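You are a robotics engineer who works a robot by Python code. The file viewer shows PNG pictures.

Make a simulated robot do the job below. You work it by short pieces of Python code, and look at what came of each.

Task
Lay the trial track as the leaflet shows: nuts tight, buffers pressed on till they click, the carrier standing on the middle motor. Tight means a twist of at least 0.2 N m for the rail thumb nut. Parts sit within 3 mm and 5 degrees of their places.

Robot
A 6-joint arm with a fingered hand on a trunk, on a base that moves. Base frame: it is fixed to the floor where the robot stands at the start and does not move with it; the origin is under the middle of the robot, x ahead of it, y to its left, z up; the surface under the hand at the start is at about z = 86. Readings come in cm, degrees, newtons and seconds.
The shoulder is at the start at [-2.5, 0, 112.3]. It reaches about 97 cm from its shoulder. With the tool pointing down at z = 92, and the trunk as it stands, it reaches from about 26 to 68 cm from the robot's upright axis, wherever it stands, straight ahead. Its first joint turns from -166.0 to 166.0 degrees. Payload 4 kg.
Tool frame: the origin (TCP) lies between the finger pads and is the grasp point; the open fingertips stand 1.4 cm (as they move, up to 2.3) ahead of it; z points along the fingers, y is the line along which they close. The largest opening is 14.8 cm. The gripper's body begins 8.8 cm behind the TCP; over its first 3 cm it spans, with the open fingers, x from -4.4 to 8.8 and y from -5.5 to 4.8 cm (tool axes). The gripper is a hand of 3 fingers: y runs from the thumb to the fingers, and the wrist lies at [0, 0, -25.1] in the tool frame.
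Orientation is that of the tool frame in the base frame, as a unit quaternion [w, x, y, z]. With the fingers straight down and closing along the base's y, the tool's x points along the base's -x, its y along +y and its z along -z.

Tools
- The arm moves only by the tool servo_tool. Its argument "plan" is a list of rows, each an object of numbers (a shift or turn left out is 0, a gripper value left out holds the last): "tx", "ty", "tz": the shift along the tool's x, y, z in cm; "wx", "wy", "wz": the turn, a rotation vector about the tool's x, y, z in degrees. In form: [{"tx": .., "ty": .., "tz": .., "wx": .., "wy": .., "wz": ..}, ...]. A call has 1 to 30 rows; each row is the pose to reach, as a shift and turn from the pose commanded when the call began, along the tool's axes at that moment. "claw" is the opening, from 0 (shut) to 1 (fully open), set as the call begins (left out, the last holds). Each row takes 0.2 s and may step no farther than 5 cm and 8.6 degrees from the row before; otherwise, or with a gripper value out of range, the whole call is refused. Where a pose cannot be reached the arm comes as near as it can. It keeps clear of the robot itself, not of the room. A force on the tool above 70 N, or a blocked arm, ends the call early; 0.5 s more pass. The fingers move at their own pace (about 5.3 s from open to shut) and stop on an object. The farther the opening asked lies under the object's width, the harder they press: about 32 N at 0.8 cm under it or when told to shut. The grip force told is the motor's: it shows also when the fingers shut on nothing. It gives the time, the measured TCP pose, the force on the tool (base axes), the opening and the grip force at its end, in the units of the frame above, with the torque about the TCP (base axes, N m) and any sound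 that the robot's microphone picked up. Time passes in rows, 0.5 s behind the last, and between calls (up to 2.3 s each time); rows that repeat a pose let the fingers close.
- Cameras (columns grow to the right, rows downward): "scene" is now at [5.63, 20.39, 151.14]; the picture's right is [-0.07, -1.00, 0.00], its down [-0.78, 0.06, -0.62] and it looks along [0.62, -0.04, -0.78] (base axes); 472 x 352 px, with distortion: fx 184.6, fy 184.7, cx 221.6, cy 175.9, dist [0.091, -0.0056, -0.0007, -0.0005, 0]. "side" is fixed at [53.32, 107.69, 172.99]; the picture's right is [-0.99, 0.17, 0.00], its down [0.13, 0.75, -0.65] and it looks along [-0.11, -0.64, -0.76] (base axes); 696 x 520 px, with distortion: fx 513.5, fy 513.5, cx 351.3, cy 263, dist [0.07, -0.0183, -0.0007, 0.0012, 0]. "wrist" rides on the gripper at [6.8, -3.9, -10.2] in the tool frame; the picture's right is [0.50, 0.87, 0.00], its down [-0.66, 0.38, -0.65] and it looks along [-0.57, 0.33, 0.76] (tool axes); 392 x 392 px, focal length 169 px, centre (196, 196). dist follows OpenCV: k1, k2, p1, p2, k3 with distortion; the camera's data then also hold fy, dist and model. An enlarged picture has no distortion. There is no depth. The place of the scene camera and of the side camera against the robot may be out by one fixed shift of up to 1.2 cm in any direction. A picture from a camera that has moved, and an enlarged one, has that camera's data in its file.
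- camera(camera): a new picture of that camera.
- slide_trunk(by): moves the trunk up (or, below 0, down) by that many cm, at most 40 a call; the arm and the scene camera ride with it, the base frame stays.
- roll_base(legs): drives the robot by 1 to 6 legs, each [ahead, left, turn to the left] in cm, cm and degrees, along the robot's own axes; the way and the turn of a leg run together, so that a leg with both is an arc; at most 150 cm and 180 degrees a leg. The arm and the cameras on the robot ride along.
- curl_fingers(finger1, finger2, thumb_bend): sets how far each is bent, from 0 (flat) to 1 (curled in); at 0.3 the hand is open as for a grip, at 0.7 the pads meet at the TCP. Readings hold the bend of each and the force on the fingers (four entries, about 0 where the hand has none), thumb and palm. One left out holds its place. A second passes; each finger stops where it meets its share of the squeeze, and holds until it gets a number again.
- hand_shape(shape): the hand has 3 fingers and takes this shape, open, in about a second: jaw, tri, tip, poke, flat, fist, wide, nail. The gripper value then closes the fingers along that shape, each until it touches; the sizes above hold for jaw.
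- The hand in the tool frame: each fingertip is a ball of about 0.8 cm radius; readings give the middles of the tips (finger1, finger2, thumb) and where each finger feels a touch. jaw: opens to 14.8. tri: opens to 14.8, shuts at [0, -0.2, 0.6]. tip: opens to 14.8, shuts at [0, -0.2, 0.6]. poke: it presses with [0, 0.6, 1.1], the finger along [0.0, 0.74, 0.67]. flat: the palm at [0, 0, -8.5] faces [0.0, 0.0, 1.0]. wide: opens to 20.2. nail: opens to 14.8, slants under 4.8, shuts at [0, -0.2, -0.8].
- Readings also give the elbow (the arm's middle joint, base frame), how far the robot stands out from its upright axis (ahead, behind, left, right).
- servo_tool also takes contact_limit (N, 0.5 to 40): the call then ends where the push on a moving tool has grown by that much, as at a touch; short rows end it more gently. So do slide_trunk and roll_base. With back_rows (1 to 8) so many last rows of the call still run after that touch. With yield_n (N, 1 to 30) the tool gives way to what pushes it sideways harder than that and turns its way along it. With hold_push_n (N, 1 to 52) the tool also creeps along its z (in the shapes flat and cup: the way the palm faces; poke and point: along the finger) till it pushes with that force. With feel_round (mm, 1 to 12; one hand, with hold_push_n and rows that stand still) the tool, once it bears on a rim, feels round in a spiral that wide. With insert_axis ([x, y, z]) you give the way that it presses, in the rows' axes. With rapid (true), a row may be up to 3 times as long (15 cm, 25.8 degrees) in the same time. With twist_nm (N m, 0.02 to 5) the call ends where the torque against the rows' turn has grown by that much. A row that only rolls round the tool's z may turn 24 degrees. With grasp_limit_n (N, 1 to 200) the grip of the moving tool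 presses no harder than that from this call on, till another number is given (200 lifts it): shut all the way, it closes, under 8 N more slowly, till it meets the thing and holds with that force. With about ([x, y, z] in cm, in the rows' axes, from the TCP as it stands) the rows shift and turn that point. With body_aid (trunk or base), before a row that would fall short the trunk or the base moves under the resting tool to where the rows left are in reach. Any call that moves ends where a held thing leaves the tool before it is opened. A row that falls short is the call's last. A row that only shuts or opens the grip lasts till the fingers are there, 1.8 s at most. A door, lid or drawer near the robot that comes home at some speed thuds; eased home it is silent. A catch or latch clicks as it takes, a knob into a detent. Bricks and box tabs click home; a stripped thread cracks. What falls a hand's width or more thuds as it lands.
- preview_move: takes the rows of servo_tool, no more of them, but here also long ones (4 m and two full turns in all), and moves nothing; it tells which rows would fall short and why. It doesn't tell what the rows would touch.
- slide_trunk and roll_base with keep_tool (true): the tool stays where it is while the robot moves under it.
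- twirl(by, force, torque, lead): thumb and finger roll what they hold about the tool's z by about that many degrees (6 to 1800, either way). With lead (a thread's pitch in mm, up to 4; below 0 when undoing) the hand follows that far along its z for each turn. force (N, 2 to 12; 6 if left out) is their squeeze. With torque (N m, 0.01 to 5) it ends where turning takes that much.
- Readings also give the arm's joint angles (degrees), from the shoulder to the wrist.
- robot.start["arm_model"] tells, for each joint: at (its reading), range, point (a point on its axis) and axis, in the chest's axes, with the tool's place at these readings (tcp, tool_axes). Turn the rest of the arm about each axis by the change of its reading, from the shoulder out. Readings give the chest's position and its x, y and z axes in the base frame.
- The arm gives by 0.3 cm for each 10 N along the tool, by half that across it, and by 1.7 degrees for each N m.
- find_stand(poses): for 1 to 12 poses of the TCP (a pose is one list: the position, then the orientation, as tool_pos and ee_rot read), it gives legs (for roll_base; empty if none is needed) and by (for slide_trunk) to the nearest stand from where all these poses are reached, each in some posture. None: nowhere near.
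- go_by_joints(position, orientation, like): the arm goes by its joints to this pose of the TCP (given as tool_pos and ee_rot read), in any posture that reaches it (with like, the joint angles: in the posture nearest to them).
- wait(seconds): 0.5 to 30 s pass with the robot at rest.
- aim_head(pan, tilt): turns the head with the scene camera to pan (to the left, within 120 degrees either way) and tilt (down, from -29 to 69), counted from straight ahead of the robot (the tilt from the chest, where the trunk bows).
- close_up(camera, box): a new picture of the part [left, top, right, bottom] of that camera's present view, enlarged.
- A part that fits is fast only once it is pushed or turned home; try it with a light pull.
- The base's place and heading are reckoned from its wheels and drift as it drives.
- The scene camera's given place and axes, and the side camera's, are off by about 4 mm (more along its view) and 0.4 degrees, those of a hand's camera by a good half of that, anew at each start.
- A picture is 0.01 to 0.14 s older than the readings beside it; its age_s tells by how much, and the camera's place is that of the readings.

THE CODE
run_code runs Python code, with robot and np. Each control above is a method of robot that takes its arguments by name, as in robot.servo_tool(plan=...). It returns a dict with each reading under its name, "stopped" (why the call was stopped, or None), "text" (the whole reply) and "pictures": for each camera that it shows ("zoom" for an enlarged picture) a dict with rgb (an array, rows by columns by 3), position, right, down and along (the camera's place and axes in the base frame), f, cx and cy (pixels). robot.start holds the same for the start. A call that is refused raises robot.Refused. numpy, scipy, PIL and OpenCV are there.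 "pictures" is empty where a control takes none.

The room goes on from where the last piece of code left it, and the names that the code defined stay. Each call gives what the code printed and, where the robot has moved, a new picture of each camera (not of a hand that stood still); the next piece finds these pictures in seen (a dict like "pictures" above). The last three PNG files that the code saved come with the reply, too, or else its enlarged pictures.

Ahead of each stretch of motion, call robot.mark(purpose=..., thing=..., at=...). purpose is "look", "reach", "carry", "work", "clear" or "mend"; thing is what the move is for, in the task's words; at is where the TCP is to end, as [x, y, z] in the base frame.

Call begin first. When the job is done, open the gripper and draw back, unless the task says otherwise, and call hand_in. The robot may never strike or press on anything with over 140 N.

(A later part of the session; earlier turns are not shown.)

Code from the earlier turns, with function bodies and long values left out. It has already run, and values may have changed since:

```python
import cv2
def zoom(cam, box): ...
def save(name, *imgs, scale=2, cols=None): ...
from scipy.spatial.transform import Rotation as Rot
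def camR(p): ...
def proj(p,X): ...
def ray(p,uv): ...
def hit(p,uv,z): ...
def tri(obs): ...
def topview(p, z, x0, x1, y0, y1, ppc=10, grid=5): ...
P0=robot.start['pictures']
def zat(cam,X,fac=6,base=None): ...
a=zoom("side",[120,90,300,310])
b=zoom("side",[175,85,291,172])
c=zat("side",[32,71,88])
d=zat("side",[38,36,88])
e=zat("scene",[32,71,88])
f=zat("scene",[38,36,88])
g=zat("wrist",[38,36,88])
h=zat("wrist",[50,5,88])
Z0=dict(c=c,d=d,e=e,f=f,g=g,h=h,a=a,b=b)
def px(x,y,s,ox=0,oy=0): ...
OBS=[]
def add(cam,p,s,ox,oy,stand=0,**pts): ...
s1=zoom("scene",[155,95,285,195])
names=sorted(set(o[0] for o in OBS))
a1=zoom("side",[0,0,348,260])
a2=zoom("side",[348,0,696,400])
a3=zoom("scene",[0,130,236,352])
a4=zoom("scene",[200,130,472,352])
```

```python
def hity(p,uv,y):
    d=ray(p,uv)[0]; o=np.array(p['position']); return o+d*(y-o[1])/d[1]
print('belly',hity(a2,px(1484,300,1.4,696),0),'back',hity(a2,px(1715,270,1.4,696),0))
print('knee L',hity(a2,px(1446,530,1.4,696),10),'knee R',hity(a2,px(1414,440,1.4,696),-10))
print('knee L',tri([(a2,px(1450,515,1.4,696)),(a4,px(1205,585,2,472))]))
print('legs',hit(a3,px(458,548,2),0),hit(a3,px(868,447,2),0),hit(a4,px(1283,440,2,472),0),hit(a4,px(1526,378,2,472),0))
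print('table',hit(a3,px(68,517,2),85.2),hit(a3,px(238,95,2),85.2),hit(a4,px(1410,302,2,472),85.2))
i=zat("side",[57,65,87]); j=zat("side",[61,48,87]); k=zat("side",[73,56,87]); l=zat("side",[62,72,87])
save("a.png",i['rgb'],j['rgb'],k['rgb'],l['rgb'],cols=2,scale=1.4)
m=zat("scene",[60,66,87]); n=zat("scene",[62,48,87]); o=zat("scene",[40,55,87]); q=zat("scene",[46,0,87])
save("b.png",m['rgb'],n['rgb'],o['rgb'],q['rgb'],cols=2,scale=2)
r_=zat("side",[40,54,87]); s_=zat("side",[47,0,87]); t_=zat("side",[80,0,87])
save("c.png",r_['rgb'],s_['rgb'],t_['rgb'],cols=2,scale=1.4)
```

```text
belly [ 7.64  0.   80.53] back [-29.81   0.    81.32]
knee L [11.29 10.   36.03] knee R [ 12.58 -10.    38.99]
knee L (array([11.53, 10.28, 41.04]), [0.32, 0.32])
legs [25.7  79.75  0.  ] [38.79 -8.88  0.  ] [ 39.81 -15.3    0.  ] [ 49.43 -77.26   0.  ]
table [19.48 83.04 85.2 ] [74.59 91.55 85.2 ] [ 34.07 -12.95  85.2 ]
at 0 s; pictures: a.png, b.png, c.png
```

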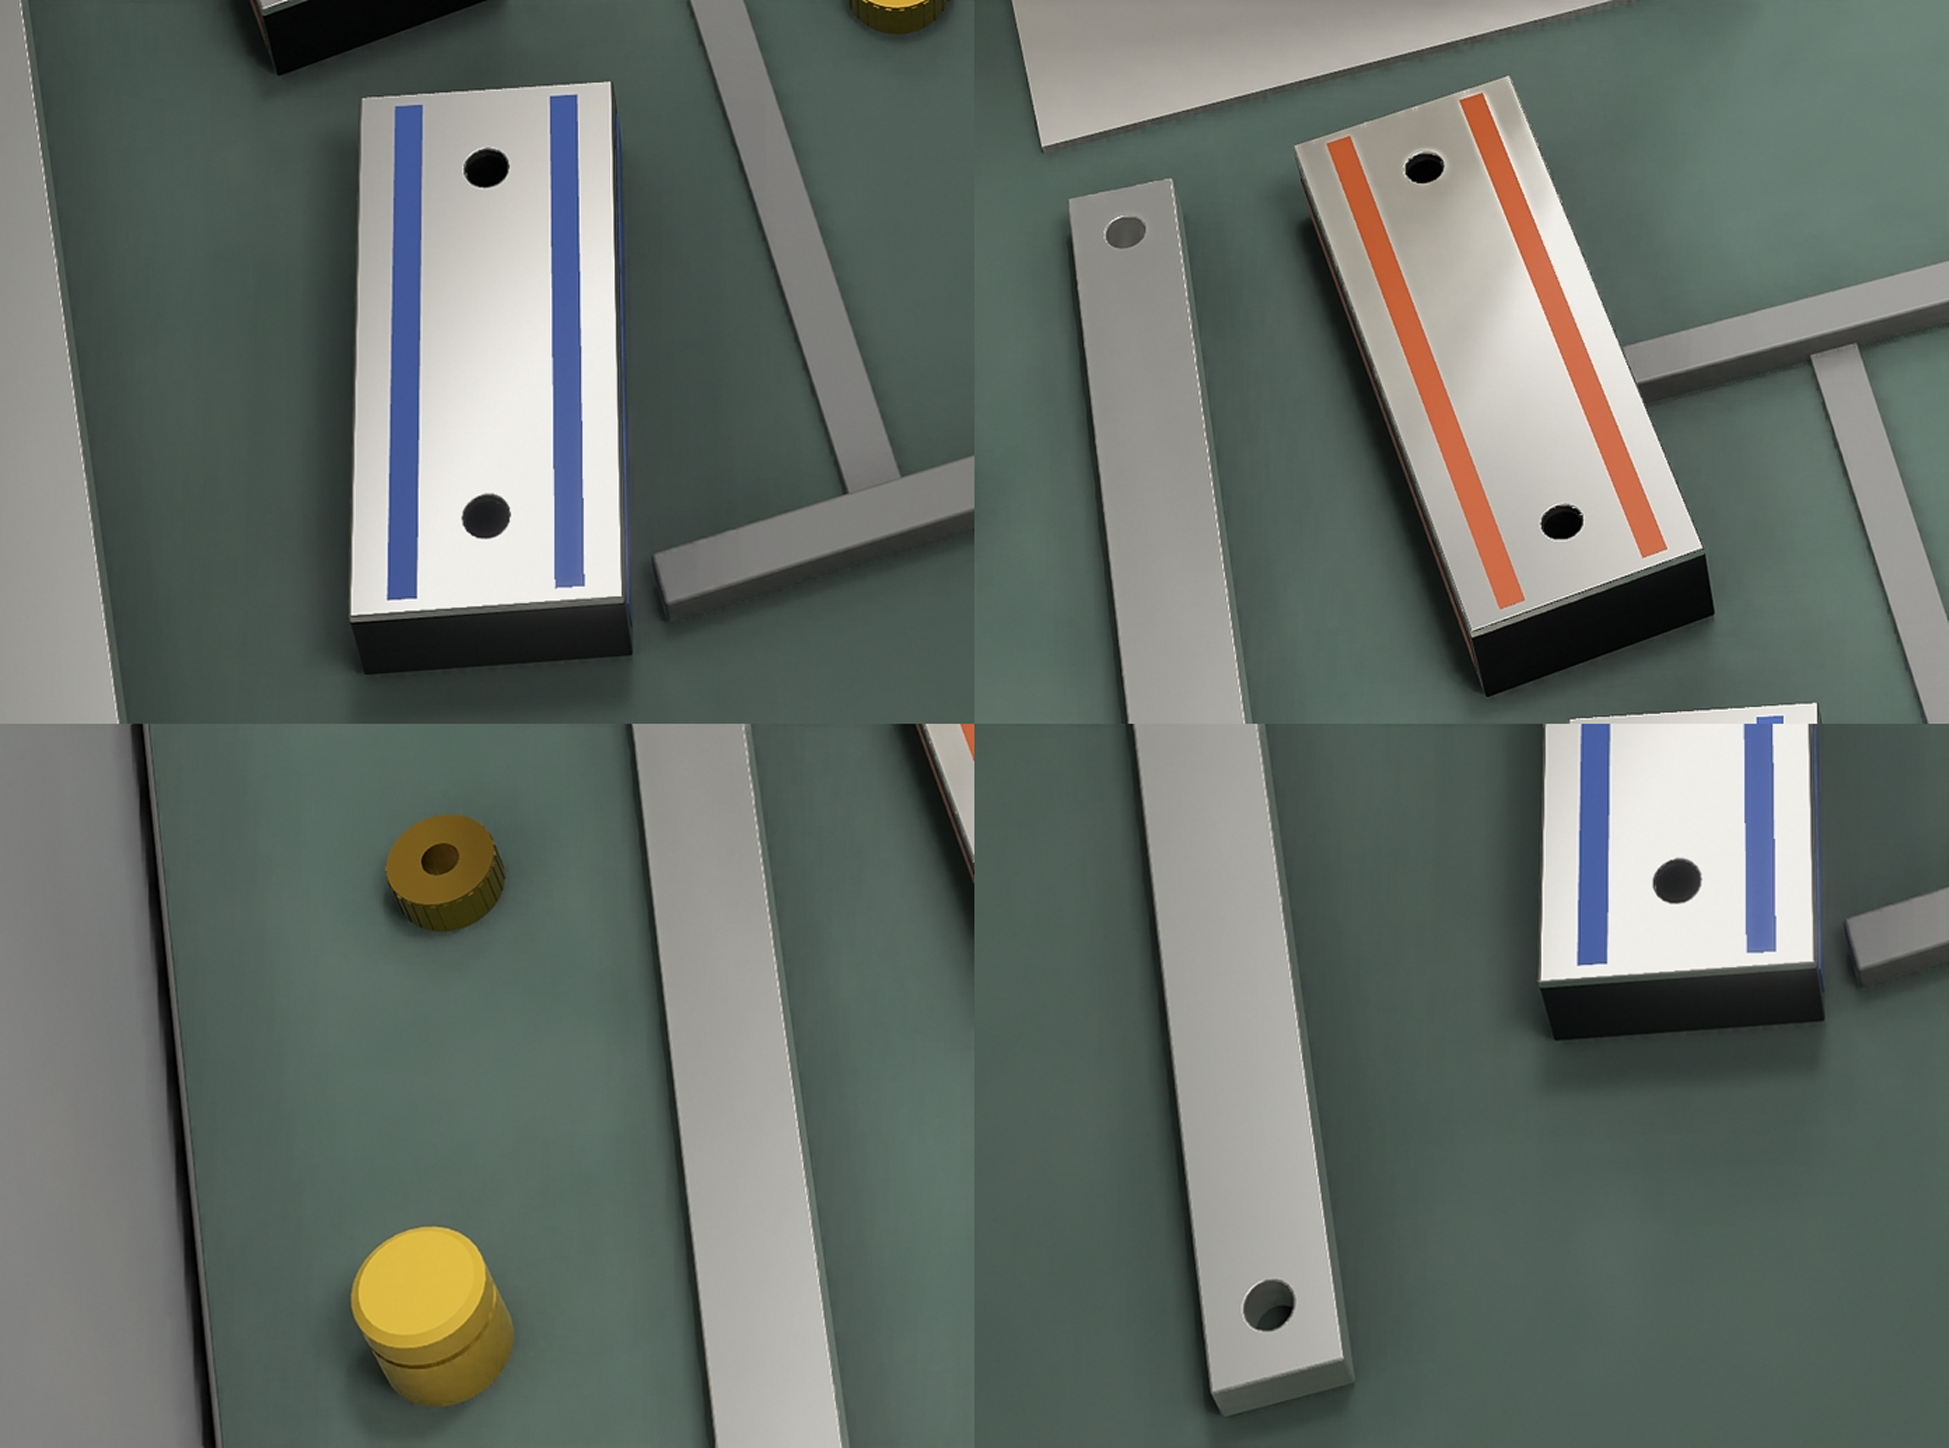

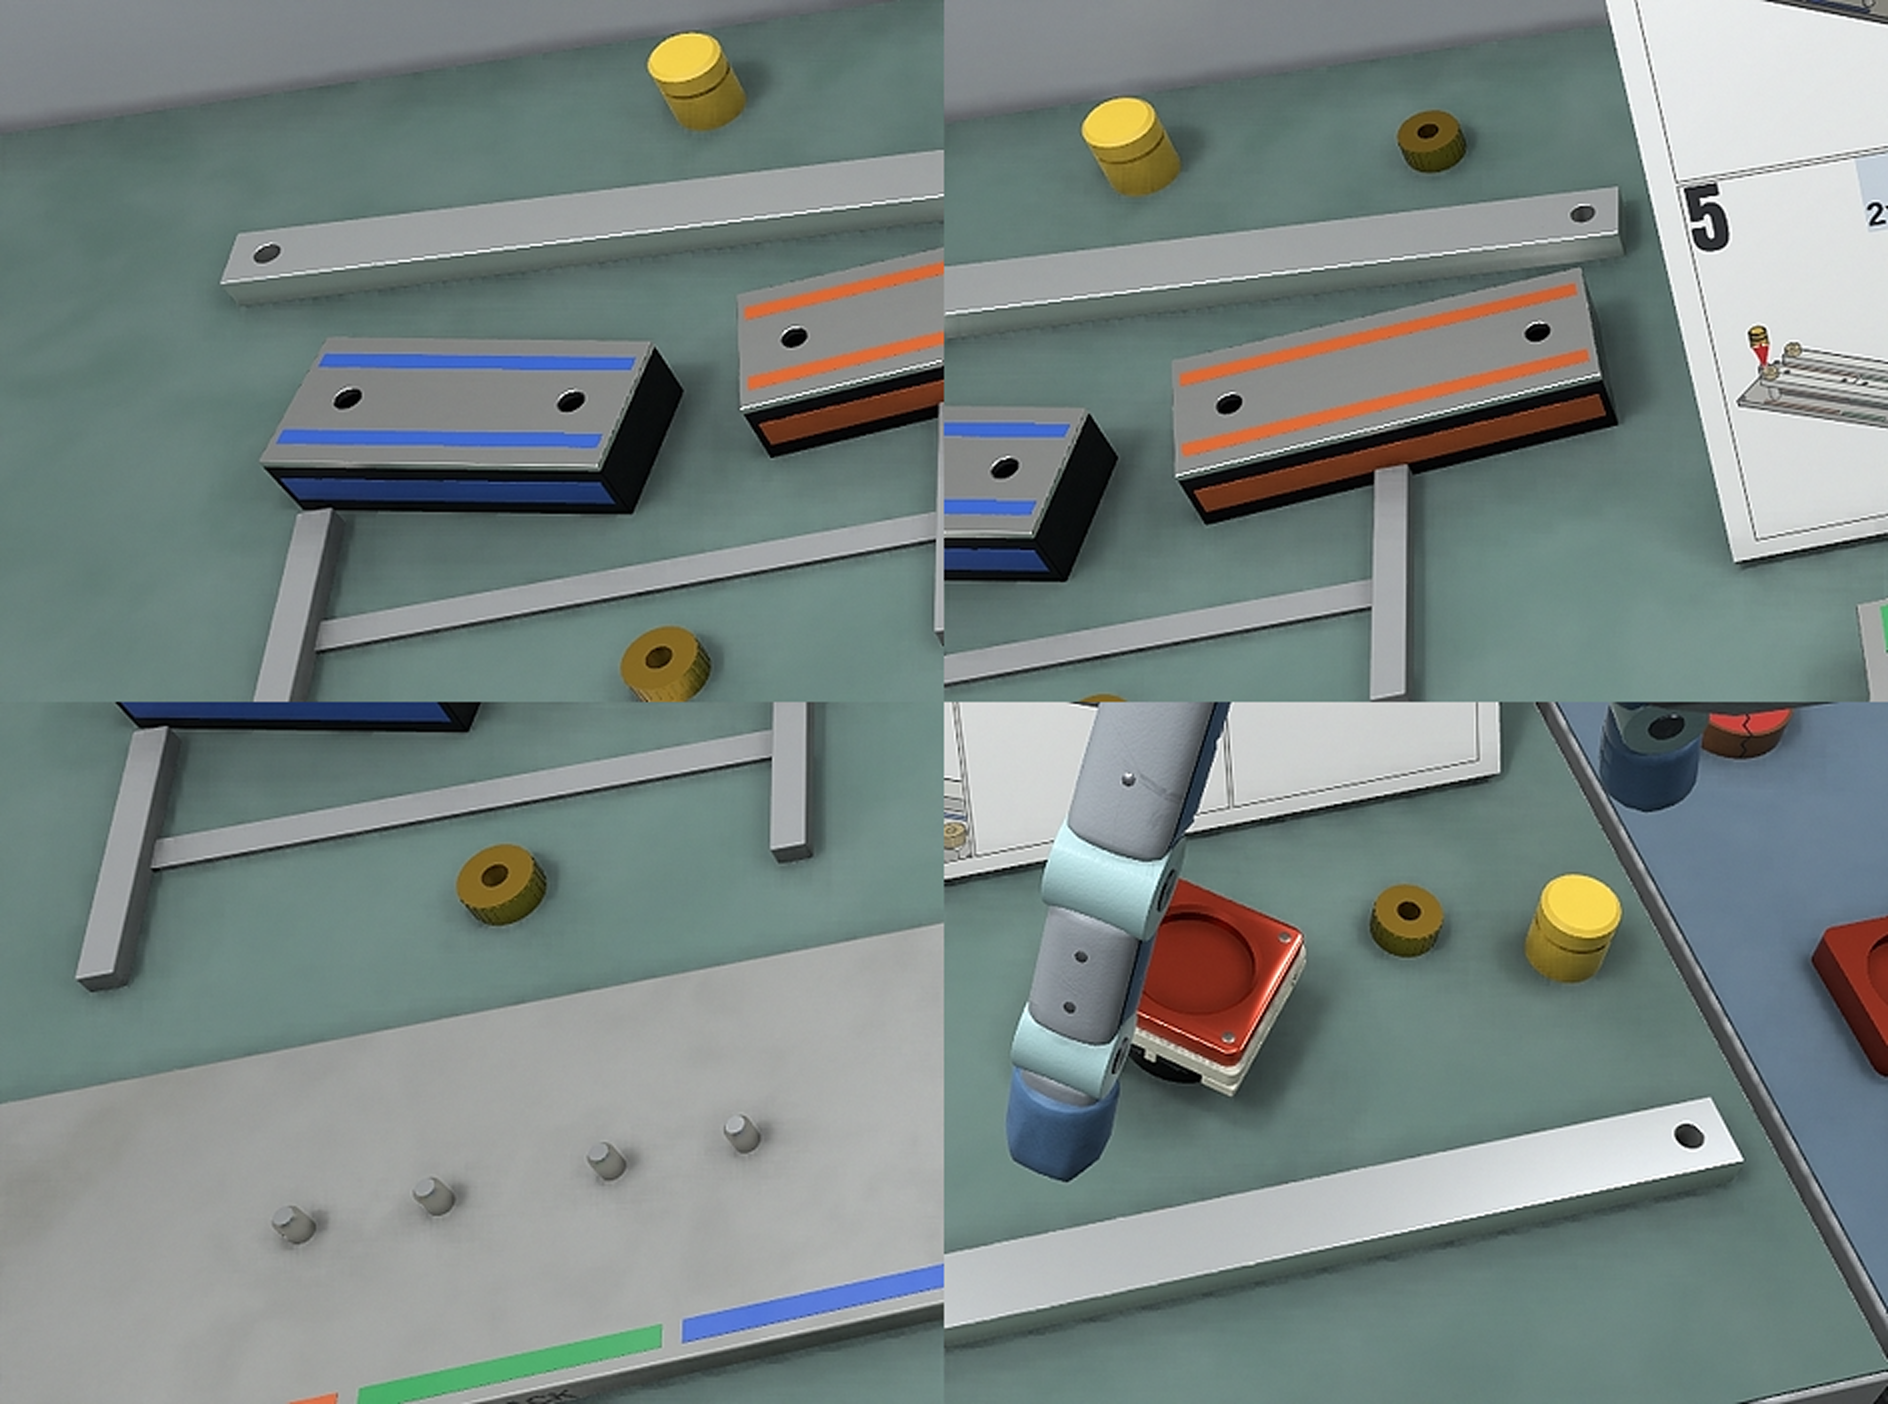

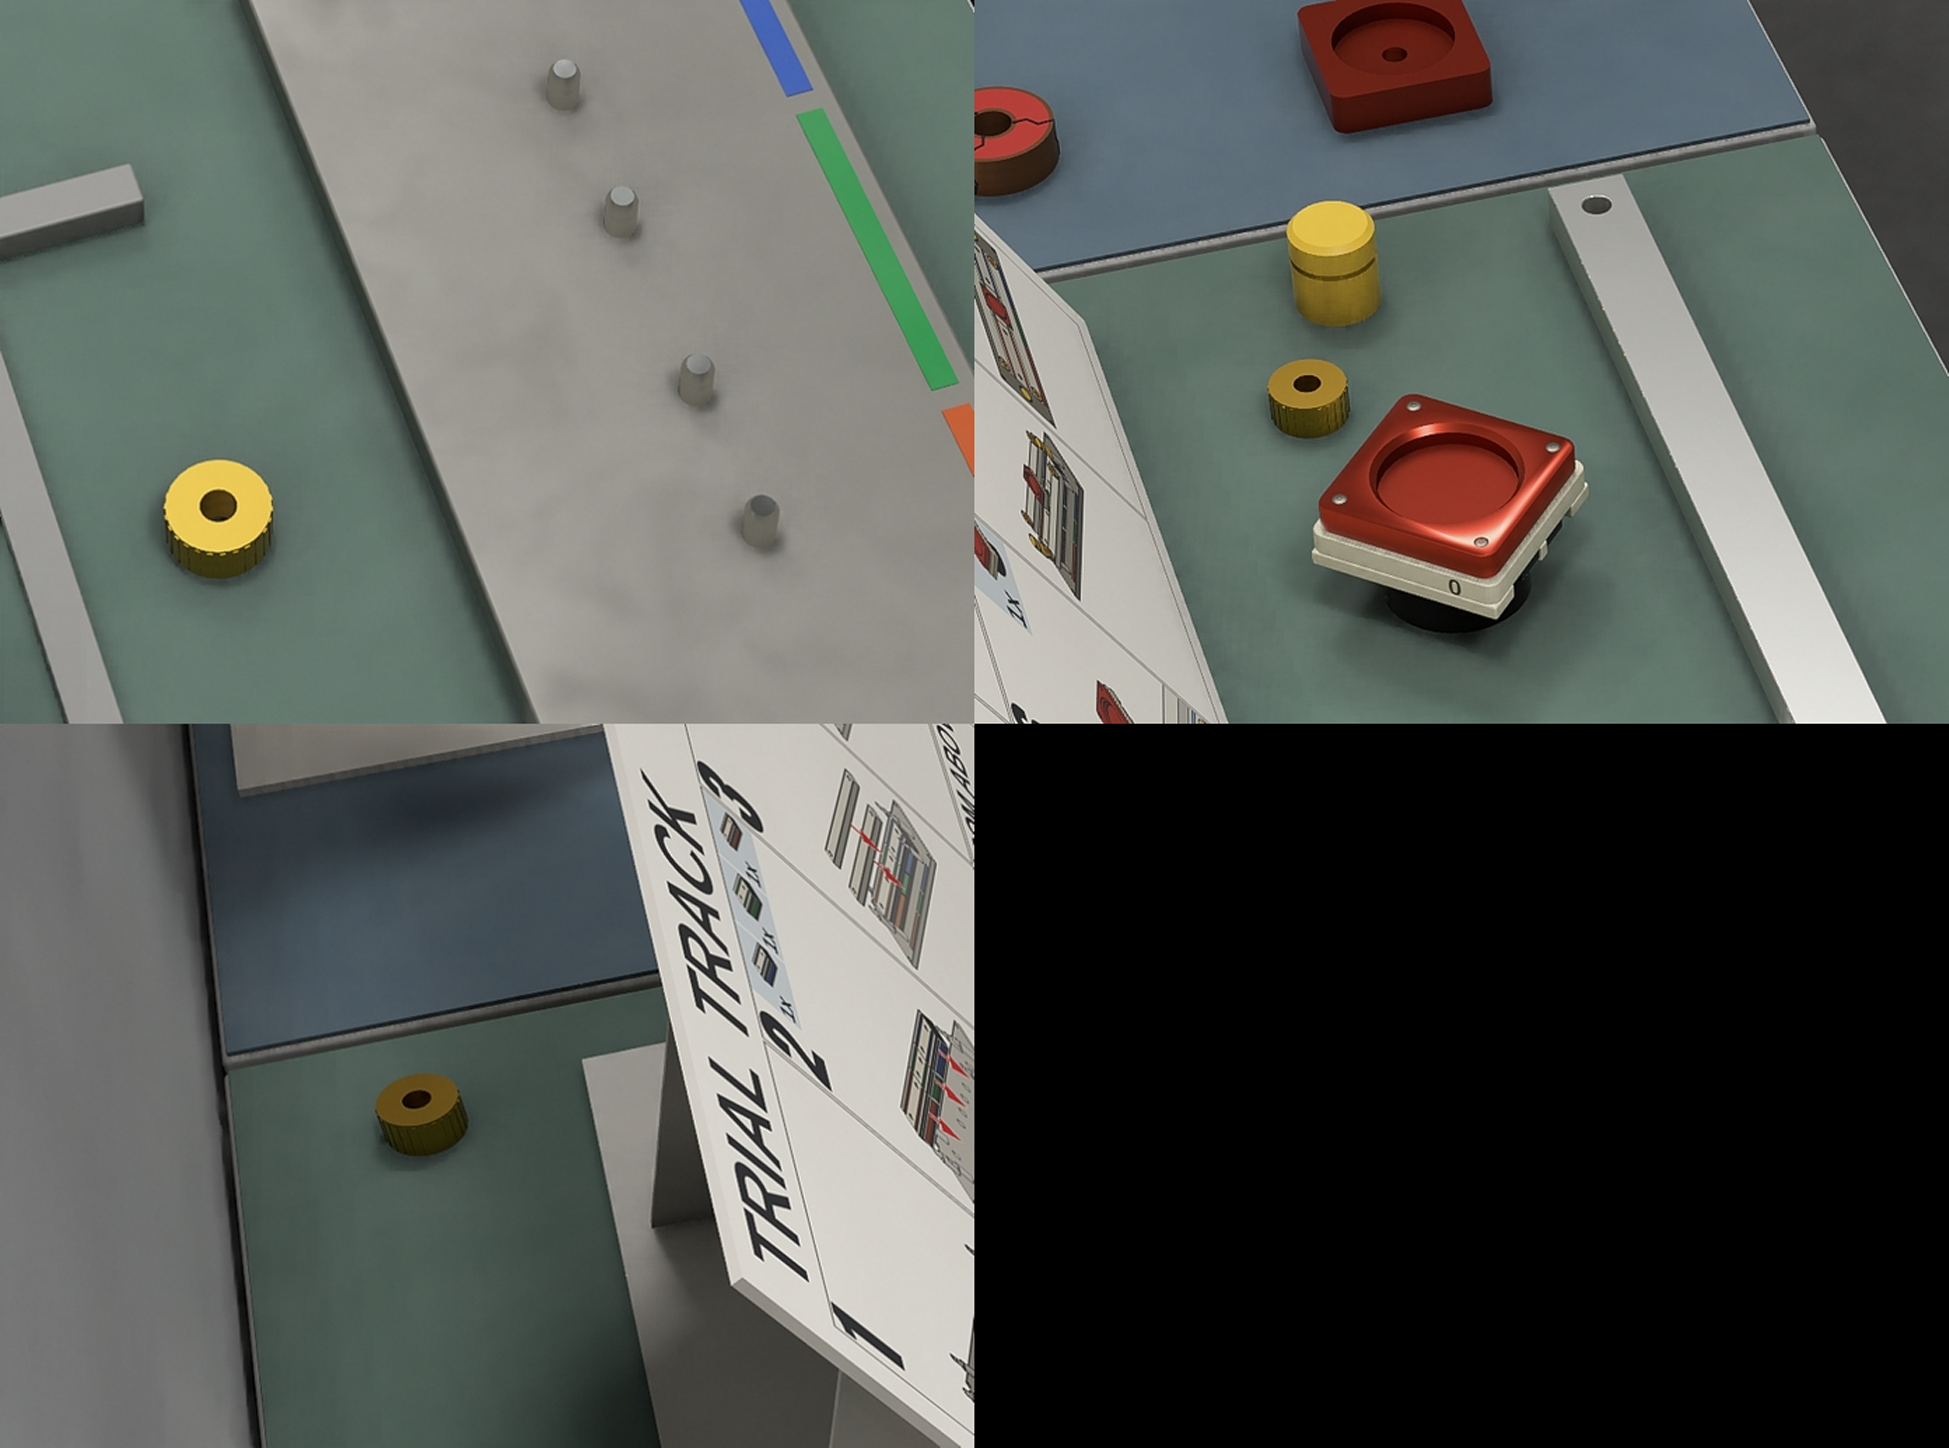

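```python
Z0.update(i=i,j=j,k=k,l=l,m=m,n=n,o=o,q=q,r=r_,s=s_,t=t_,a1=a1,a2=a2,a3=a3,a4=a4)
add('side',i,1.4,0,0,bh1=(486,168),bh2=(486,516),bc1=(362,98),bc2=(611,82),bc3=(622,597),bc4=(350,615),bb4=(365,674),bb3=(632,655))
add('side',j,1.4,696,0,oh1=(1424,168),oh2=(1562,522),oc1=(1295,146),oc2=(1509,76),oc3=(1702,549),oc4=(1472,630),rB1=(1125,232),ob3=(1714,615))
add('side',k,1.4,0,517,nut2=(440,859),buf1=(422,1280))
add('side',l,1.4,696,517,rB2=(1269,1305),rBc3=(1343,1357),rBc4=(1211,1391))
add('scene',m,2,0,0,bh1=(571,401),bh2=(347,398),bc1=(654,341),bc2=(601,470),bc3=(262,464),bc4=(328,338),oh2=(793,337),rB2=(266,253),rBc3=(221,283),rBc4=(239,233),buf1=(686,56))
add('scene',n,2,472,0,oh1=(1537,331),oh2=(1229,404),oc1=(1581,268),oc2=(1601,376),oc3=(1176,474),oc4=(1173,360),rB1=(1583,214),nut2=(1428,131),ob3=(1207,524))
add('scene',o,2,0,351,nut1=(494,875),pin2=(284,1217),pin3=(425,1188),pin4=(599,1152),pin5=(735,1124),gLb=(358,1389),gRb=(661,1325),gRf=(662,1348))
add('scene',q,2,472,351,nut3=(1408,911),buf2=(1582,903),rA2=(1689,1136),cs1=(1228,1037),cs4=(1285,937),lfBR=(1501,772),rAc1=(1711,1098),rAc2=(1743,1160))
add('side',r_,1.4,0,0,nut1=(218,505),pin2=(763,506),pin3=(699,364),pin4=(622,196),pin5=(565,69),gLb=(932,390),gRb=(797,115),gRf=(822,109))
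add('side',s_,1.4,696,0,nut3=(1307,383),buf2=(1331,223),rA2=(1596,205),cs1=(1552,447),cs2=(1481,541),cs3=(1339,499),cs4=(1413,406),lfBR=(1086,323),rAc1=(1549,188),rAc2=(1622,175))
from scipy.optimize import least_squares
GROUPS=[['postFL','postBL','postFR','postBR'],['pin%d'%i for i in range(1,7)],['bufL','bufR'],['scFL','scFR','scBL','scBR'],
 ['oLb','oLf','bRb','bRf','bLb','bLf','gLb','gRb','gRf'],['gh1','gh2','bh1','bh2','oh1','oh2'],['rA1','rA2','rB1','rB2'],['nut1','nut2','nut3','nut4'],['buf1','buf2'],['cs1','cs2','cs3','cs4']]
add('side',t_,1.4,0,517,nut4=(416,1099))
CAL={c:np.zeros(6) for c in('side','scene','wrist')}
def corr(p,cam,cal=None):
    c=(cal or CAL)[cam]; R=camR(p); R2=R@Rot.from_rotvec(np.radians(c[3:])).as_matrix()
    q=dict(p); q['position']=np.array(p['position'])+R@c[:3]; q['right'],q['down'],q['along']=R2.T
    return q
def BA0():
    names=sorted(set(o[0] for o in OBS)); idx={n:i for i,n in enumerate(names)}
    X0=[]
    for n in names:
        ob=[(o[2],o[3]) for o in OBS if o[0]==n]
        X0.append(tri(ob)[0] if len(set(o[1] for o in OBS if o[0]==n))>1 else hit(ob[0][0],ob[0][1],86.4))
    cams=['side','scene','wrist']
    Rs=np.array([camR(o[2]) for o in OBS]); Os=np.array([o[2]['position'] for o in OBS]); Ds=np.array([ray(o[2],o[3])[0]@camR(o[2]) for o in OBS]); fs=np.array([o[2]['f'] for o in OBS])
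    ci=np.array([cams.index(o[1]) for o in OBS]); li=np.array([idx[o[0]] for o in OBS])
    def res(x):
        C=x[:18].reshape(3,6); X=x[18:].reshape(-1,3)
        dR=Rot.from_rotvec(np.radians(C[:,3:])).as_matrix()
        c=np.einsum('nij,ni->nj',Rs,X[li]-Os)-C[ci,:3]; c=np.einsum('nij,ni->nj',dR[ci],c)
        r=((c[:,:2]/c[:,2:]-Ds[:,:2]/Ds[:,2:])*fs[:,None]/0.6).ravel()
        pr=(C/np.array([[.7,.7,.8,.3,.3,.3],[.7,.7,.8,.3,.3,.3],[.15,.15,.25,.15,.15,.15]])).ravel()
        g=[]
        for G in GROUPS:
            z=np.array([X[idx[n],2] for n in G if n in idx]); g+=list((z-z.mean())/0.01)
        return np.r_[r,pr,g]
    s=least_squares(res,np.r_[np.zeros(18),np.ravel(X0)],loss='soft_l1')
    for i,cn in enumerate(cams): CAL[cn]=s.x[6*i:6*i+6]
    r=res(s.x)[:2*len(OBS)].reshape(-1,2)*0.6
    print('rms',np.sqrt((r**2).mean()),[(OBS[i][0],OBS[i][1],r[i]) for i in np.where(np.abs(r).max(1)>1.5)[0]])
    return {n:s.x[18+3*i:21+3*i] for n,i in idx.items()}
LM=BA0(); print(CAL)
C0=np.mean([LM[n] for n in ['postFL','postBL','postFR','postBR','bufL','bufR']],0); dv=(LM['bufL']-LM['bufR']+LM['postFL']-LM['postFR']+LM['postBL']-LM['postBR'])
TH=np.degrees(np.arctan2(-dv[0],dv[1])); print(C0,TH)
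def Rz(a): return Rot.from_euler('z',a,degrees=True).as_matrix()
def toT(X): return (np.array(X,float)-[C0[0],C0[1],0])@Rz(TH)
def fromT(U): return np.array(U,float)@Rz(TH).T+[C0[0],C0[1],0]
for n_,X in LM.items(): print(n_,X,toT(X))
```

```text
rms 0.29961668548248793 [('cs1', 'side', array([-1.13,  1.63]))]
{'side': array([ 0.32, -0.69, -0.21,  0.05, -0.12, -0.03]), 'scene': array([ 0.13, -0.25, -0.77, -0.16,  0.03,  0.27]), 'wrist': array([ 0.  , -0.01,  0.16, -0.01,  0.09,  0.08])}
[35.11 53.7  92.07] 8.364884614336027
bLb [30.78 46.7  86.98] [-5.31 -6.3  86.98]
bLf [30.11 46.61 86.98] [-5.98 -6.28 86.98]
bRb [32.44 35.43 86.98] [ -5.3  -17.69  86.98]
bRf [31.78 35.35 86.98] [ -5.97 -17.67  86.98]
bb3 [ 54.05  79.69 107.35] [ 22.52  22.96 107.35]
bb4 [59.28 73.63 93.99] [26.81 16.2  93.99]
bc1 [58.8  58.32 88.68] [24.11  1.13 88.68]
bc2 [53.32 58.81 88.58] [18.76  2.41 88.58]
bc3 [54.42 70.63 88.62] [21.57 13.94 88.62]
bc4 [59.91 70.13 88.74] [26.92 12.65 88.74]
bh1 [56.25 60.55 88.78] [21.91  3.7  88.78]
bh2 [56.99 68.51 88.78] [23.8  11.46 88.78]
buf1 [73.79 60.69 88.75] [39.28  1.28 88.75]
buf2 [50.4  -6.76 88.75] [  6.33 -62.04  88.75]
bufL [32.18 73.67 91.97] [ 0.   20.19 91.97]
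bufR [38.06 33.76 91.97] [  0.01 -20.16  91.97]
cFL [25.52 74.96 86.94] [-6.39 22.43 86.94]
cs1 [44.9   7.04 90.14] [  2.89 -47.59  90.14]
cs2 [47.49 10.94 90.14] [  6.03 -44.11  90.14]
cs3 [51.41  8.35 90.14] [  9.52 -47.24  90.14]
cs4 [48.81  4.44 90.14] [  6.38 -50.73  90.14]
gLb [29.48 55.62 86.98] [-5.3   2.72 86.98]
gRb [30.69 47.33 86.98] [-5.3  -5.67 86.98]
gRf [30.03 47.23 86.97] [-5.97 -5.67 86.97]
gc1 [48.96 24.9  88.73] [  9.51 -30.51  88.73]
gc2 [40.24 23.61 88.74] [  0.7  -30.52  88.74]
gc3 [39.43 29.07 88.75] [  0.69 -25.    88.75]
gc4 [48.16 30.36 88.74] [  9.52 -24.99  88.74]
gh1 [46.67 27.37 88.78] [  7.6  -27.73  88.78]
gh2 [41.73 26.61 88.78] [  2.6  -27.76  88.78]
lfBL [51.93 35.11 86.39] [ 13.93 -20.84  86.39]
lfBR [58.58 -6.29 86.26] [ 14.49 -62.76  86.26]
lfTL [ 66.9   37.48 112.23] [ 29.09 -20.67 112.23]
nut1 [46.49 55.87 87.01] [11.57  0.49 87.01]
nut2 [74.11 48.98 87.01] [ 37.89 -10.34  87.01]
nut3 [51.83 -1.09 87.01] [  8.57 -56.64  87.01]
nut4 [82.29 -1.11 87.01] [ 38.7  -61.09  87.01]
oLb [27.29 70.44 86.98] [-5.3  17.7  86.98]
oLf [26.62 70.35 86.98] [-5.98 17.71 86.98]
ob3 [55.47 54.46 85.77] [20.25 -2.21 85.77]
oc1 [64.29 41.31 88.73] [ 27.07 -16.51  88.73]
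oc2 [58.95 40.   88.7 ] [ 21.59 -17.02  88.7 ]
oc3 [55.49 54.47 88.73] [20.27 -2.2  88.73]
oc4 [60.81 55.72 88.76] [25.72 -1.74 88.76]
oh1 [61.19 42.57 88.78] [ 24.18 -14.81  88.78]
oh2 [58.59 53.25 88.78] [23.16 -3.86 88.78]
pin1 [32.79 69.53 88.13] [ 0.01 15.99 88.13]
pin2 [34.37 58.64 88.13] [-0.01  5.   88.13]
pin3 [34.96 54.69 88.13] [-0.01  1.   88.13]
pin4 [35.71 49.75 88.13] [ 0.01 -4.   88.13]
pin5 [36.28 45.78 88.13] [ 0.   -8.01 88.13]
pin6 [37.43 37.86 88.13] [ -0.01 -16.01  88.13]
postBL [36.49 70.66 92.12] [ 3.83 16.58 92.12]
postBR [41.34 37.83 92.13] [  3.85 -16.61  92.13]
postFL [28.91 69.55 92.12] [-3.83 16.59 92.12]
postFR [33.71 36.74 92.12] [ -3.86 -16.58  92.12]
rA1 [36.84 24.4  87.15] [ -2.56 -29.24  87.15]
rA2 [41.68 -8.44 87.15] [ -2.54 -62.43  87.15]
rAc1 [43.09 -9.64 87.12] [ -1.32 -63.83  87.12]
rAc2 [40.63 -9.98 87.09] [ -3.81 -63.81  87.09]
rB1 [68.73 42.05 87.15] [ 31.56 -16.42  87.15]
rB2 [65.74 75.11 87.15] [33.41 16.72 87.15]
rBc3 [64.35 76.34 87.15] [32.22 18.15 87.15]
rBc4 [66.89 76.56 87.16] [34.77 17.99 87.16]
scBL [37.59 75.96 87.14] [ 5.69 21.66 87.14]
scBR [43.92 33.06 87.14] [  5.71 -21.71  87.14]
scFL [26.32 74.31 87.14] [-5.7  21.66 87.14]
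scFR [32.66 31.42 87.13] [ -5.67 -21.69  87.13]
at 0 s; pictures: none, as the robot has not moved
```

```python
from scipy.ndimage import map_coordinates, gaussian_filter
ZT=85.78; ZP=86.98
# table frame T: u ahead, v left, z up.  STAND = (x,y,z,theta): T -> reported base frame
STANDS={0:np.array([C0[0],C0[1],0,TH])}; ST=0
def T2B(U,s=None):
    s=STANDS[ST] if s is None else s; return np.array(U,float)@Rz(s[3]).T+s[:3]
def B2T(X,s=None):
    s=STANDS[ST] if s is None else s; return (np.array(X,float)-s[:3])@Rz(s[3])
_sc=corr(Z0['c'],'side'); SIDE_T=(B2T(_sc['position']),Rz(-TH)@camR(_sc))
def inT(p,cam):
    q=dict(p); q['raw']=(np.array(p['position'],float),camR(p)); q['cam']=cam; q['stand']=ST
    if cam=='side': o,R=SIDE_T
    else:
        c=corr(p,cam); o=B2T(c['position']); R=Rz(-STANDS[ST][3])@camR(c)
    q['position']=o; q['right'],q['down'],q['along']=R.T
    return q
FULL={}
def snap():
    for cam in('side','scene','wrist'): FULL[cam]=inT(robot.camera(camera=cam)['pictures'][cam],cam)
def inview(cam,U,m=3):
    p=FULL[cam]; h,w=p['rgb'].shape[:2]
    c=(np.array(U)-p['position'])@camR(p)
    if c[2]<1 or np.hypot(c[0],c[1])/c[2]>1.8: return False
    u,v=proj(p,U)[0]; return m<u<w-m and m<v<h-m
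def zT(cam,U,fac=6):
    return inT(zat(cam,U,fac,base=FULL[cam]),cam)
def patch(p,U,half,ppc):
    return topview(p,U[2],U[0]-half,U[0]+half,U[1]-half,U[1]+half,ppc=ppc,grid=0)
def t_circle(*rs):
    P=[];N=[]
    for r in rs:
        a=np.linspace(0,2*np.pi,48,endpoint=False); n=np.c_[np.cos(a),np.sin(a)]; P.append(n*r); N.append(n)
    return np.vstack(P),np.vstack(N)
def t_end(sgn,w=0.68):   # end of a stripe that runs toward sgn*v
    s=np.linspace(0.05,0.9,12); e=np.linspace(-w/2+.05,w/2-.05,20)
    P=np.vstack([np.c_[np.full(12,w/2),sgn*s],np.c_[np.full(12,-w/2),sgn*s],np.c_[e,0*e]])
    N=np.vstack([np.tile([1,0],(12,1)),np.tile([-1,0],(12,1)),np.tile([0,-sgn],(20,1))]); return P,N.astype(float)
def match(p,U,tpl,mode='abs',search=0.4,ppc=50):
    P,N=tpl; half=round((np.abs(P).max()+search+0.15)*ppc)/ppc+1e-6; U=np.array(U,float)
    im=patch(p,U,half,ppc); f=im.astype(float)
    g=(f.max(2)-f.min(2)) if mode=='sat' else f.mean(2)
    gu=-gaussian_filter(g,1.2,order=(1,0)); gv=-gaussian_filter(g,1.2,order=(0,1))
    def score(D):
        Q=P[None]+D[:,None]; rc=[(half-Q[...,0])*ppc-0.5,(half-Q[...,1])*ppc-0.5]
        a=map_coordinates(gu,rc,order=1); b=map_coordinates(gv,rc,order=1)
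        d=a*N[:,0]+b*N[:,1]; t=np.abs(a*N[:,1]-b*N[:,0])
        d={'abs':np.abs(d),'dark':d,'sat':-d}[mode]
        return np.sqrt(np.maximum(d-0.5*t,0)).mean(1)
    s=np.arange(-search,search+1e-6,0.02); D=np.stack(np.meshgrid(s,s),-1).reshape(-1,2); sc=score(D); d=D[sc.argmax()]
    s=np.arange(-0.03,0.031,0.004); D=d+np.stack(np.meshgrid(s,s),-1).reshape(-1,2); sc=score(D); d=D[sc.argmax()]
    X=U+[d[0],d[1],0]
    vis=cv2.resize(im,(120,120),interpolation=cv2.INTER_CUBIC); k=120/im.shape[0]
    for q in (P+d)[::3]: cv2.circle(vis,(int((half-q[1])*ppc*k),int((half-q[0])*ppc*k)),0,(255,0,255),-1)
    return X,proj(p,X)[0],float(sc.max()),vis
PL={}
for i_,v in enumerate([16,5,1,-4,-8,-16]): PL['pin%d'%(i_+1)]=([0,v,88.14],t_circle(0.3),'abs')
for n_,(u,v) in dict(postFL=(-3.85,16.6),postBL=(3.85,16.6),postFR=(-3.85,-16.6),postBR=(3.85,-16.6)).items(): PL[n_]=([u,v,92.12],t_circle(0.3),'abs')
PL['bufL']=([0,20.19,91.97],t_circle(0.375),'abs'); PL['bufR']=([0,-20.19,91.97],t_circle(0.375),'abs')
for n_,v,s in [('sOL',17.7,-1),('sOR',3.3,1),('sGL',2.7,-1),('sGR',-5.7,1),('sBL',-6.3,-1),('sBR',-17.7,1)]: PL[n_]=([-5.64,v,ZP],t_end(s),'sat')
for n_,(u,v) in dict(scFL=(-5.7,21.7),scBL=(5.7,21.7),scFR=(-5.7,-21.7),scBR=(5.7,-21.7)).items(): PL[n_]=([u,v,ZP+0.03],t_circle(0.4),'dark')
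HOLE=t_circle(0.48); NUT=t_circle(0.42,1.2); BUF=t_circle(1.25)
PT={}
for n_ in ['gh1','gh2','bh1','bh2','oh1','oh2','rA1','rA2','rB1','rB2']: PT[n_]=(toT(LM[n_]),HOLE,'dark')
for n_ in ['nut1','nut2','nut3','nut4']: PT[n_]=(toT(LM[n_]),t_circle(0.42),'dark')
for n_ in ['buf1','buf2']: PT[n_]=(toT(LM[n_]),BUF,'abs')
def detect(feats,cams=('side','scene','wrist'),search=0.4,name='a.png',cols=12,minsc=0):
    out=[];tiles=[]
    for cam in cams:
        for n,(U,tpl,mode) in feats.items():
            if not inview(cam,U): continue
            dist=np.linalg.norm(np.array(U)-FULL[cam]['position'])
            fac=6 if cam!='wrist' else float(np.clip(dist/3.5,2,6))
            p=zT(cam,U,fac); X,uv,sc,vis=match(p,U,tpl,mode,search)
            if sc<minsc: continue
            q={k:v for k,v in p.items() if k!='rgb'}
            out.append(dict(n=n,cam=cam,p=q,uv=uv,X=X,d=X-U,sc=sc))
            cv2.putText(vis,f"{len(out)-1} {cam[:2]} {n}",(1,10),0,0.38,(255,255,0),1); cv2.putText(vis,f"{X[0]-U[0]:.2f} {X[1]-U[1]:.2f} s{sc:.1f}",(1,116),0,0.38,(0,255,255),1); tiles.append(vis)
    if name and tiles: save(name,*tiles,cols=min(cols,len(tiles)),scale=1)
    return out
import time
t0=time.time(); snap(); D0=detect({**PL,**PT},search=0.2); print(time.time()-t0)
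for n_,rs in [('oh1',(0.4,0.6)),('rB2',(0.4,0.6)),('nut1',(0.3,0.6)),('nut1',(1.0,1.4)),('buf1',(1.0,1.4)),('pin6',(0.2,0.4)),('postBR',(0.2,0.4)),('bufR',(0.3,0.45))]:
    U={**PL,**PT}[n_][0]; p=zT('side',U); rr=np.arange(*rs,0.01); print(n_,rr[np.argmax([match(p,U,t_circle(r),'abs',0.06)[2] for r in rr])])
```

```text
91.89710068702698
oh1 0.4700000000000001
rB2 0.4900000000000001
nut1 0.4300000000000001
nut1 1.2200000000000002
buf1 1.3800000000000003
pin6 0.2800000000000001
postBR 0.3000000000000001
bufR 0.38000000000000006
at 0 s; pictures: a.png
```

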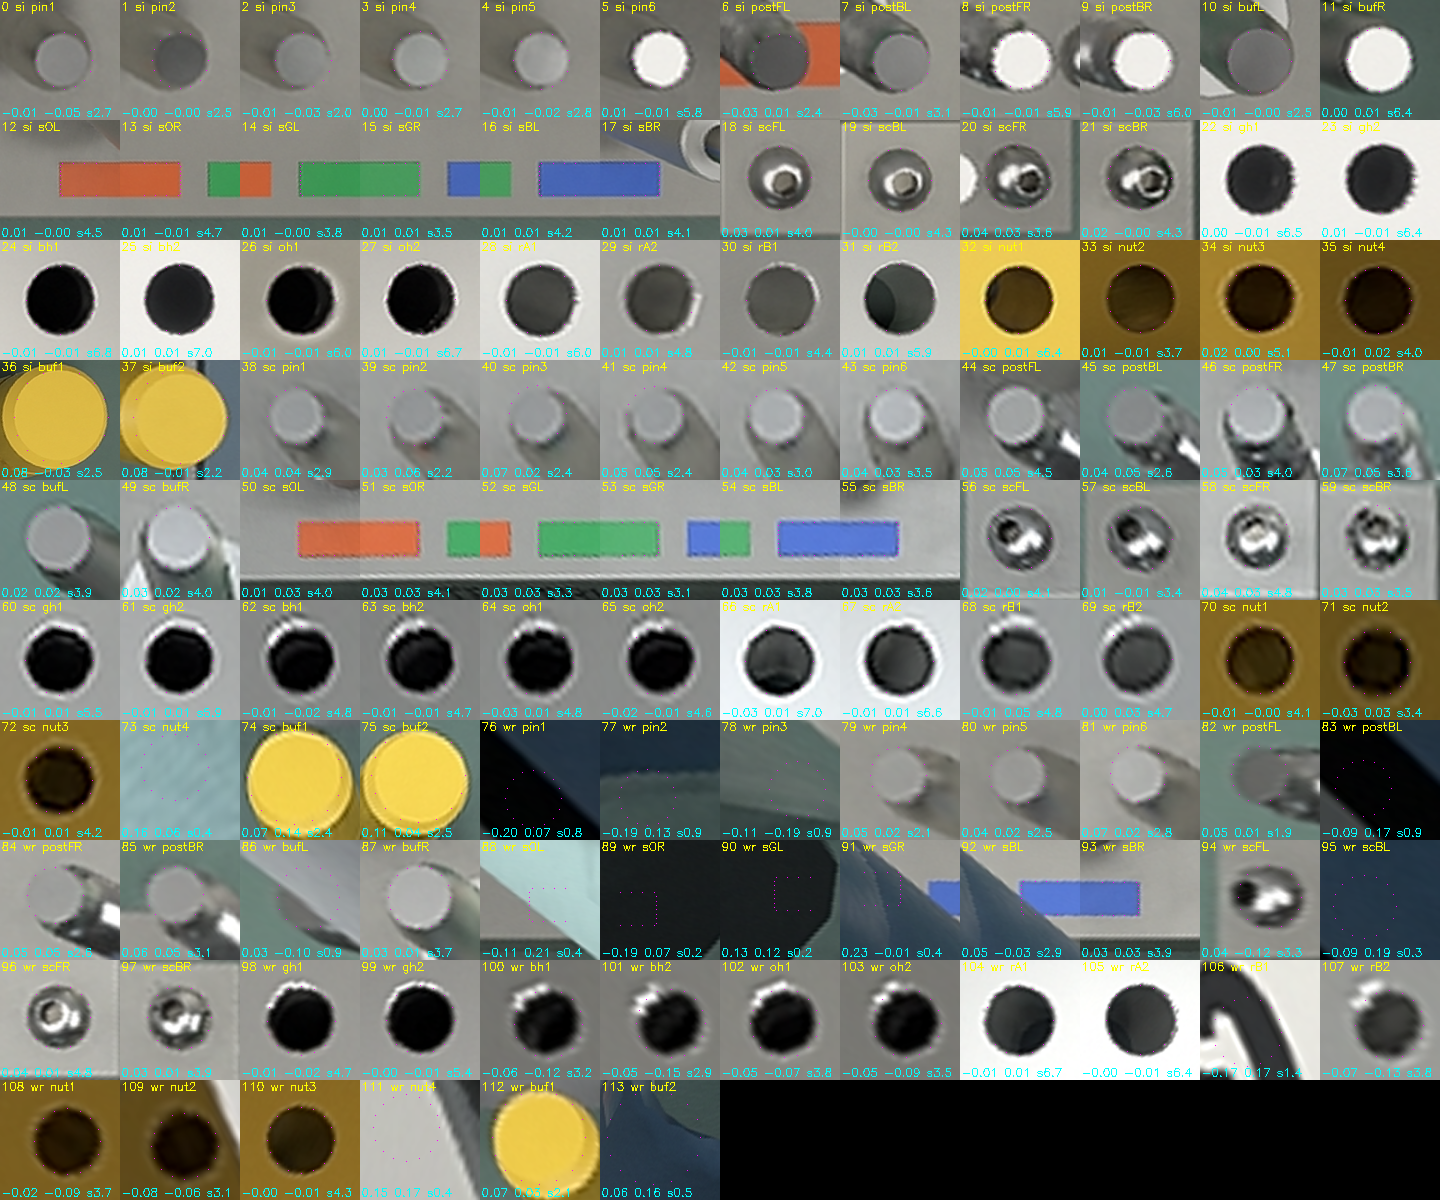

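```python
for n_ in PL:
    U,t,m_=PL[n_]
    if n_.startswith('pin'): PL[n_]=([U[0],U[1],88.16],t_circle(0.27),m_)
    if n_.startswith('post'): PL[n_]=([U[0],U[1],92.15],t_circle(0.28),m_)
    if m_=='sat': PL[n_]=([-5.635,U[1],87.01],t,m_)
BUF=t_circle(1.18)
for n_ in ['buf1','buf2']: PT[n_]=(PT[n_][0],BUF,'abs')
ZC=[]
def snap():
    ZC.clear()
    for cam in('side','scene','wrist'): FULL[cam]=inT(robot.camera(camera=cam)['pictures'][cam],cam)
def zT(cam,U,fac=6,reuse=True):
    if reuse:
        for c_,f_,p in ZC:
            if c_==cam and f_>=fac*0.75:
                h,w=p['rgb'].shape[:2]; uv=proj(p,np.array(U)+np.array([[1.3,1.3,0],[-1.3,1.3,0],[1.3,-1.3,0],[-1.3,-1.3,0]]))
                if uv.min()>0 and uv[:,0].max()<w and uv[:,1].max()<h: return p
    p=inT(zat(cam,U,fac,base=FULL[cam]),cam); ZC.append((cam,fac,p)); return p
S=dict(robot.start)
def q2R(q): return Rot.from_quat([q[1],q[2],q[3],q[0]]).as_matrix()
def R2q(R): x,y,z,w=Rot.from_matrix(R).as_quat(); return [w,x,y,z]
def Rpsi(psi):
    c,s=np.cos(np.radians(psi)),np.sin(np.radians(psi)); return np.array([[-s,c,0],[c,s,0],[0,0,-1.]])
def pose(s=None):
    s=s or S; return B2T(s['tool_pos']),Rz(-STANDS[ST][3])@q2R(s['ee_rot'])
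def psi_of(R): return np.degrees(np.arctan2(R[1,1],R[0,1]))
def show(r,full=False):
    S.update({k:v for k,v in r.items() if k!='pictures'})
    p,R=pose(); Rt=Rz(-STANDS[ST][3])
    print(f"t={S['time_s']} stop={r.get('stopped')} T={p} psi={psi_of(R):.2f} tilt={np.degrees(R[:2,2])} F={Rt@np.array(S['wrist_force'])} M={Rt@np.array(S['wrist_torque'])} w={S['width']} g={S['grasp_force']}")
    print('   bend',S['bend'],'ff',S['finger forces'],'tips',np.array(S['fingertips']).tolist(),'j',S['joint angles'],'base',S['robot x, y, heading'],'chest',S['chest position'])
    known=set(robot.start.keys())
    ex=[l for l in r['text'].split('\n') if l.split(':')[0] not in known]
    if full: print(r['text'])
    elif ex: print('   >>',' | '.join(ex))
    return r
def rows_of(poses,p0=None,R0=None):
    if p0 is None: p0,R0=pose()
    out=[]
    for p,R in poses:
        t=R0.T@(np.array(p)-p0); w=np.degrees(Rot.from_matrix(R0.T@R).as_rotvec())
        out.append(dict(zip(('tx','ty','tz','wx','wy','wz'),[round(float(x),3) for x in (*t,*w)])))
    return out
def path(pts,R1=None,step=3.5,turn=7.5,rnd=4.0,rot=(0,1),p0=None,R0=None):
    if p0 is None: p0,R0=pose()
    R1=R0 if R1 is None else R1
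    W=[p0]+[np.array(p,float) for p in pts]; C=[W[0]]
    for a,b,c in zip(W,W[1:],W[2:]):
        la,lc=np.linalg.norm(a-b),np.linalg.norm(c-b); A=b+(a-b)*min(rnd,la/2)/la; B=b+(c-b)*min(rnd,lc/2)/lc
        C+=[(1-t)**2*A+2*t*(1-t)*b+t*t*B for t in np.linspace(0,1,12)]
    C=np.array(C+[W[-1]]); s=np.r_[0,np.cumsum(np.linalg.norm(np.diff(C,axis=0),axis=1))]; L=max(s[-1],1e-6)
    w=Rot.from_matrix(R0.T@R1).as_rotvec(); ang=np.degrees(np.linalg.norm(w))
    for n in range(1,200):
        v=np.minimum(1,np.minimum(np.arange(1,n+1),np.arange(n,0,-1))/3); f=np.cumsum(v)/v.sum()
        g=np.clip((f-rot[0])/(rot[1]-rot[0]),0,1)
        if np.diff(np.r_[0,f]).max()*L<=step and np.diff(np.r_[0,g]).max()*ang<=turn: break
    return [(np.array([np.interp(x*L,s,C[:,k]) for k in range(3)]),R0@Rot.from_rotvec(w*y).as_matrix()) for x,y in zip(f,g)]
def move(pts,R1=None,step=3.5,turn=7.5,rnd=4.0,rot=(0,1),hold=0,**kw):
    P=path(pts,R1,step,turn,rnd,rot); P+=[P[-1]]*hold
    assert len(P)<=30,len(P)
    return show(robot.servo_tool(plan=rows_of(P),**kw))
def prev(poses): 
    return robot.preview_move(plan=rows_of(poses))['text']
def mark(purpose,thing,U): robot.mark(purpose=purpose,thing=thing,at=[round(float(x),1) for x in T2B(U)])
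base_now=B2T([*S['robot x, y, heading'][:2],0]); print(base_now)
st1=np.array([-29,-10.5,0]); off=base_now-st1
for nm,U,ps in [('nut2',[37.9,-10.3,87.7],0),('nut2 up',[36,-10.3,97],0),('buf1',[39.3,1.3,89],0),('postFR',[-3.85,-16.6,93],0),('postFR up',[-3.85,-16.6,100],0),('railF',[-3.85,0,92],0),('railF up',[-3.85,0,100],0),('blue',[0,-12,90],0),('postFL',[-3.85,16.6,93],0),('nut3',[8.6,-56.6,87.7],0),('green',[5,-26,89],90)]:
    print(nm,prev([(np.array(U)+off,Rpsi(ps))]))
```

```text
[-42.39 -48.45   0.  ]
nut2 every row is in reach
fingertips at the last pose, as now bent (base frame): [[69.2, 17.1, 87.1], [71.3, 3.0, 87.1], [58.1, 8.3, 87.1]]
nut2 up every row is in reach
fingertips at the last pose, as now bent (base frame): [[67.4, 16.8, 96.4], [69.4, 2.7, 96.4], [56.2, 8.0, 96.4]]
buf1 every row is in reach
fingertips at the last pose, as now bent (base frame): [[69.0, 28.7, 88.4], [71.0, 14.7, 88.4], [57.8, 20.0, 88.4]]
postFR every row is in reach
fingertips at the last pose, as now bent (base frame): [[28.8, 4.8, 92.4], [30.9, -9.2, 92.4], [17.7, -3.9, 92.4]]
postFR up every row is in reach
fingertips at the last pose, as now bent (base frame): [[28.8, 4.8, 99.4], [30.9, -9.2, 99.4], [17.7, -3.9, 99.4]]
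railF every row is in reach
fingertips at the last pose, as now bent (base frame): [[26.4, 21.3, 91.4], [28.5, 7.2, 91.4], [15.3, 12.5, 91.4]]
railF up every row is in reach
fingertips at the last pose, as now bent (base frame): [[26.4, 21.3, 99.4], [28.5, 7.2, 99.4], [15.3, 12.5, 99.4]]
blue every row is in reach
fingertips at the last pose, as now bent (base frame): [[32.0, 9.9, 89.4], [34.0, -4.1, 89.4], [20.8, 1.2, 89.4]]
postFL every row is in reach
fingertips at the last pose, as now bent (base frame): [[24.1, 37.7, 92.4], [26.1, 23.6, 92.4], [12.9, 28.9, 92.4]]
nut3 every row is in reach
fingertips at the last pose, as now bent (base frame): [[46.9, -33.0, 87.1], [48.9, -47.0, 87.1], [35.7, -41.7, 87.1]]
green every row is in reach
fingertips at the last pose, as now bent (base frame): [[28.3, -7.8, 88.4], [42.3, -5.7, 88.4], [37.1, -18.9, 88.4]]
at 0 s; pictures: scene, wrist, side
```

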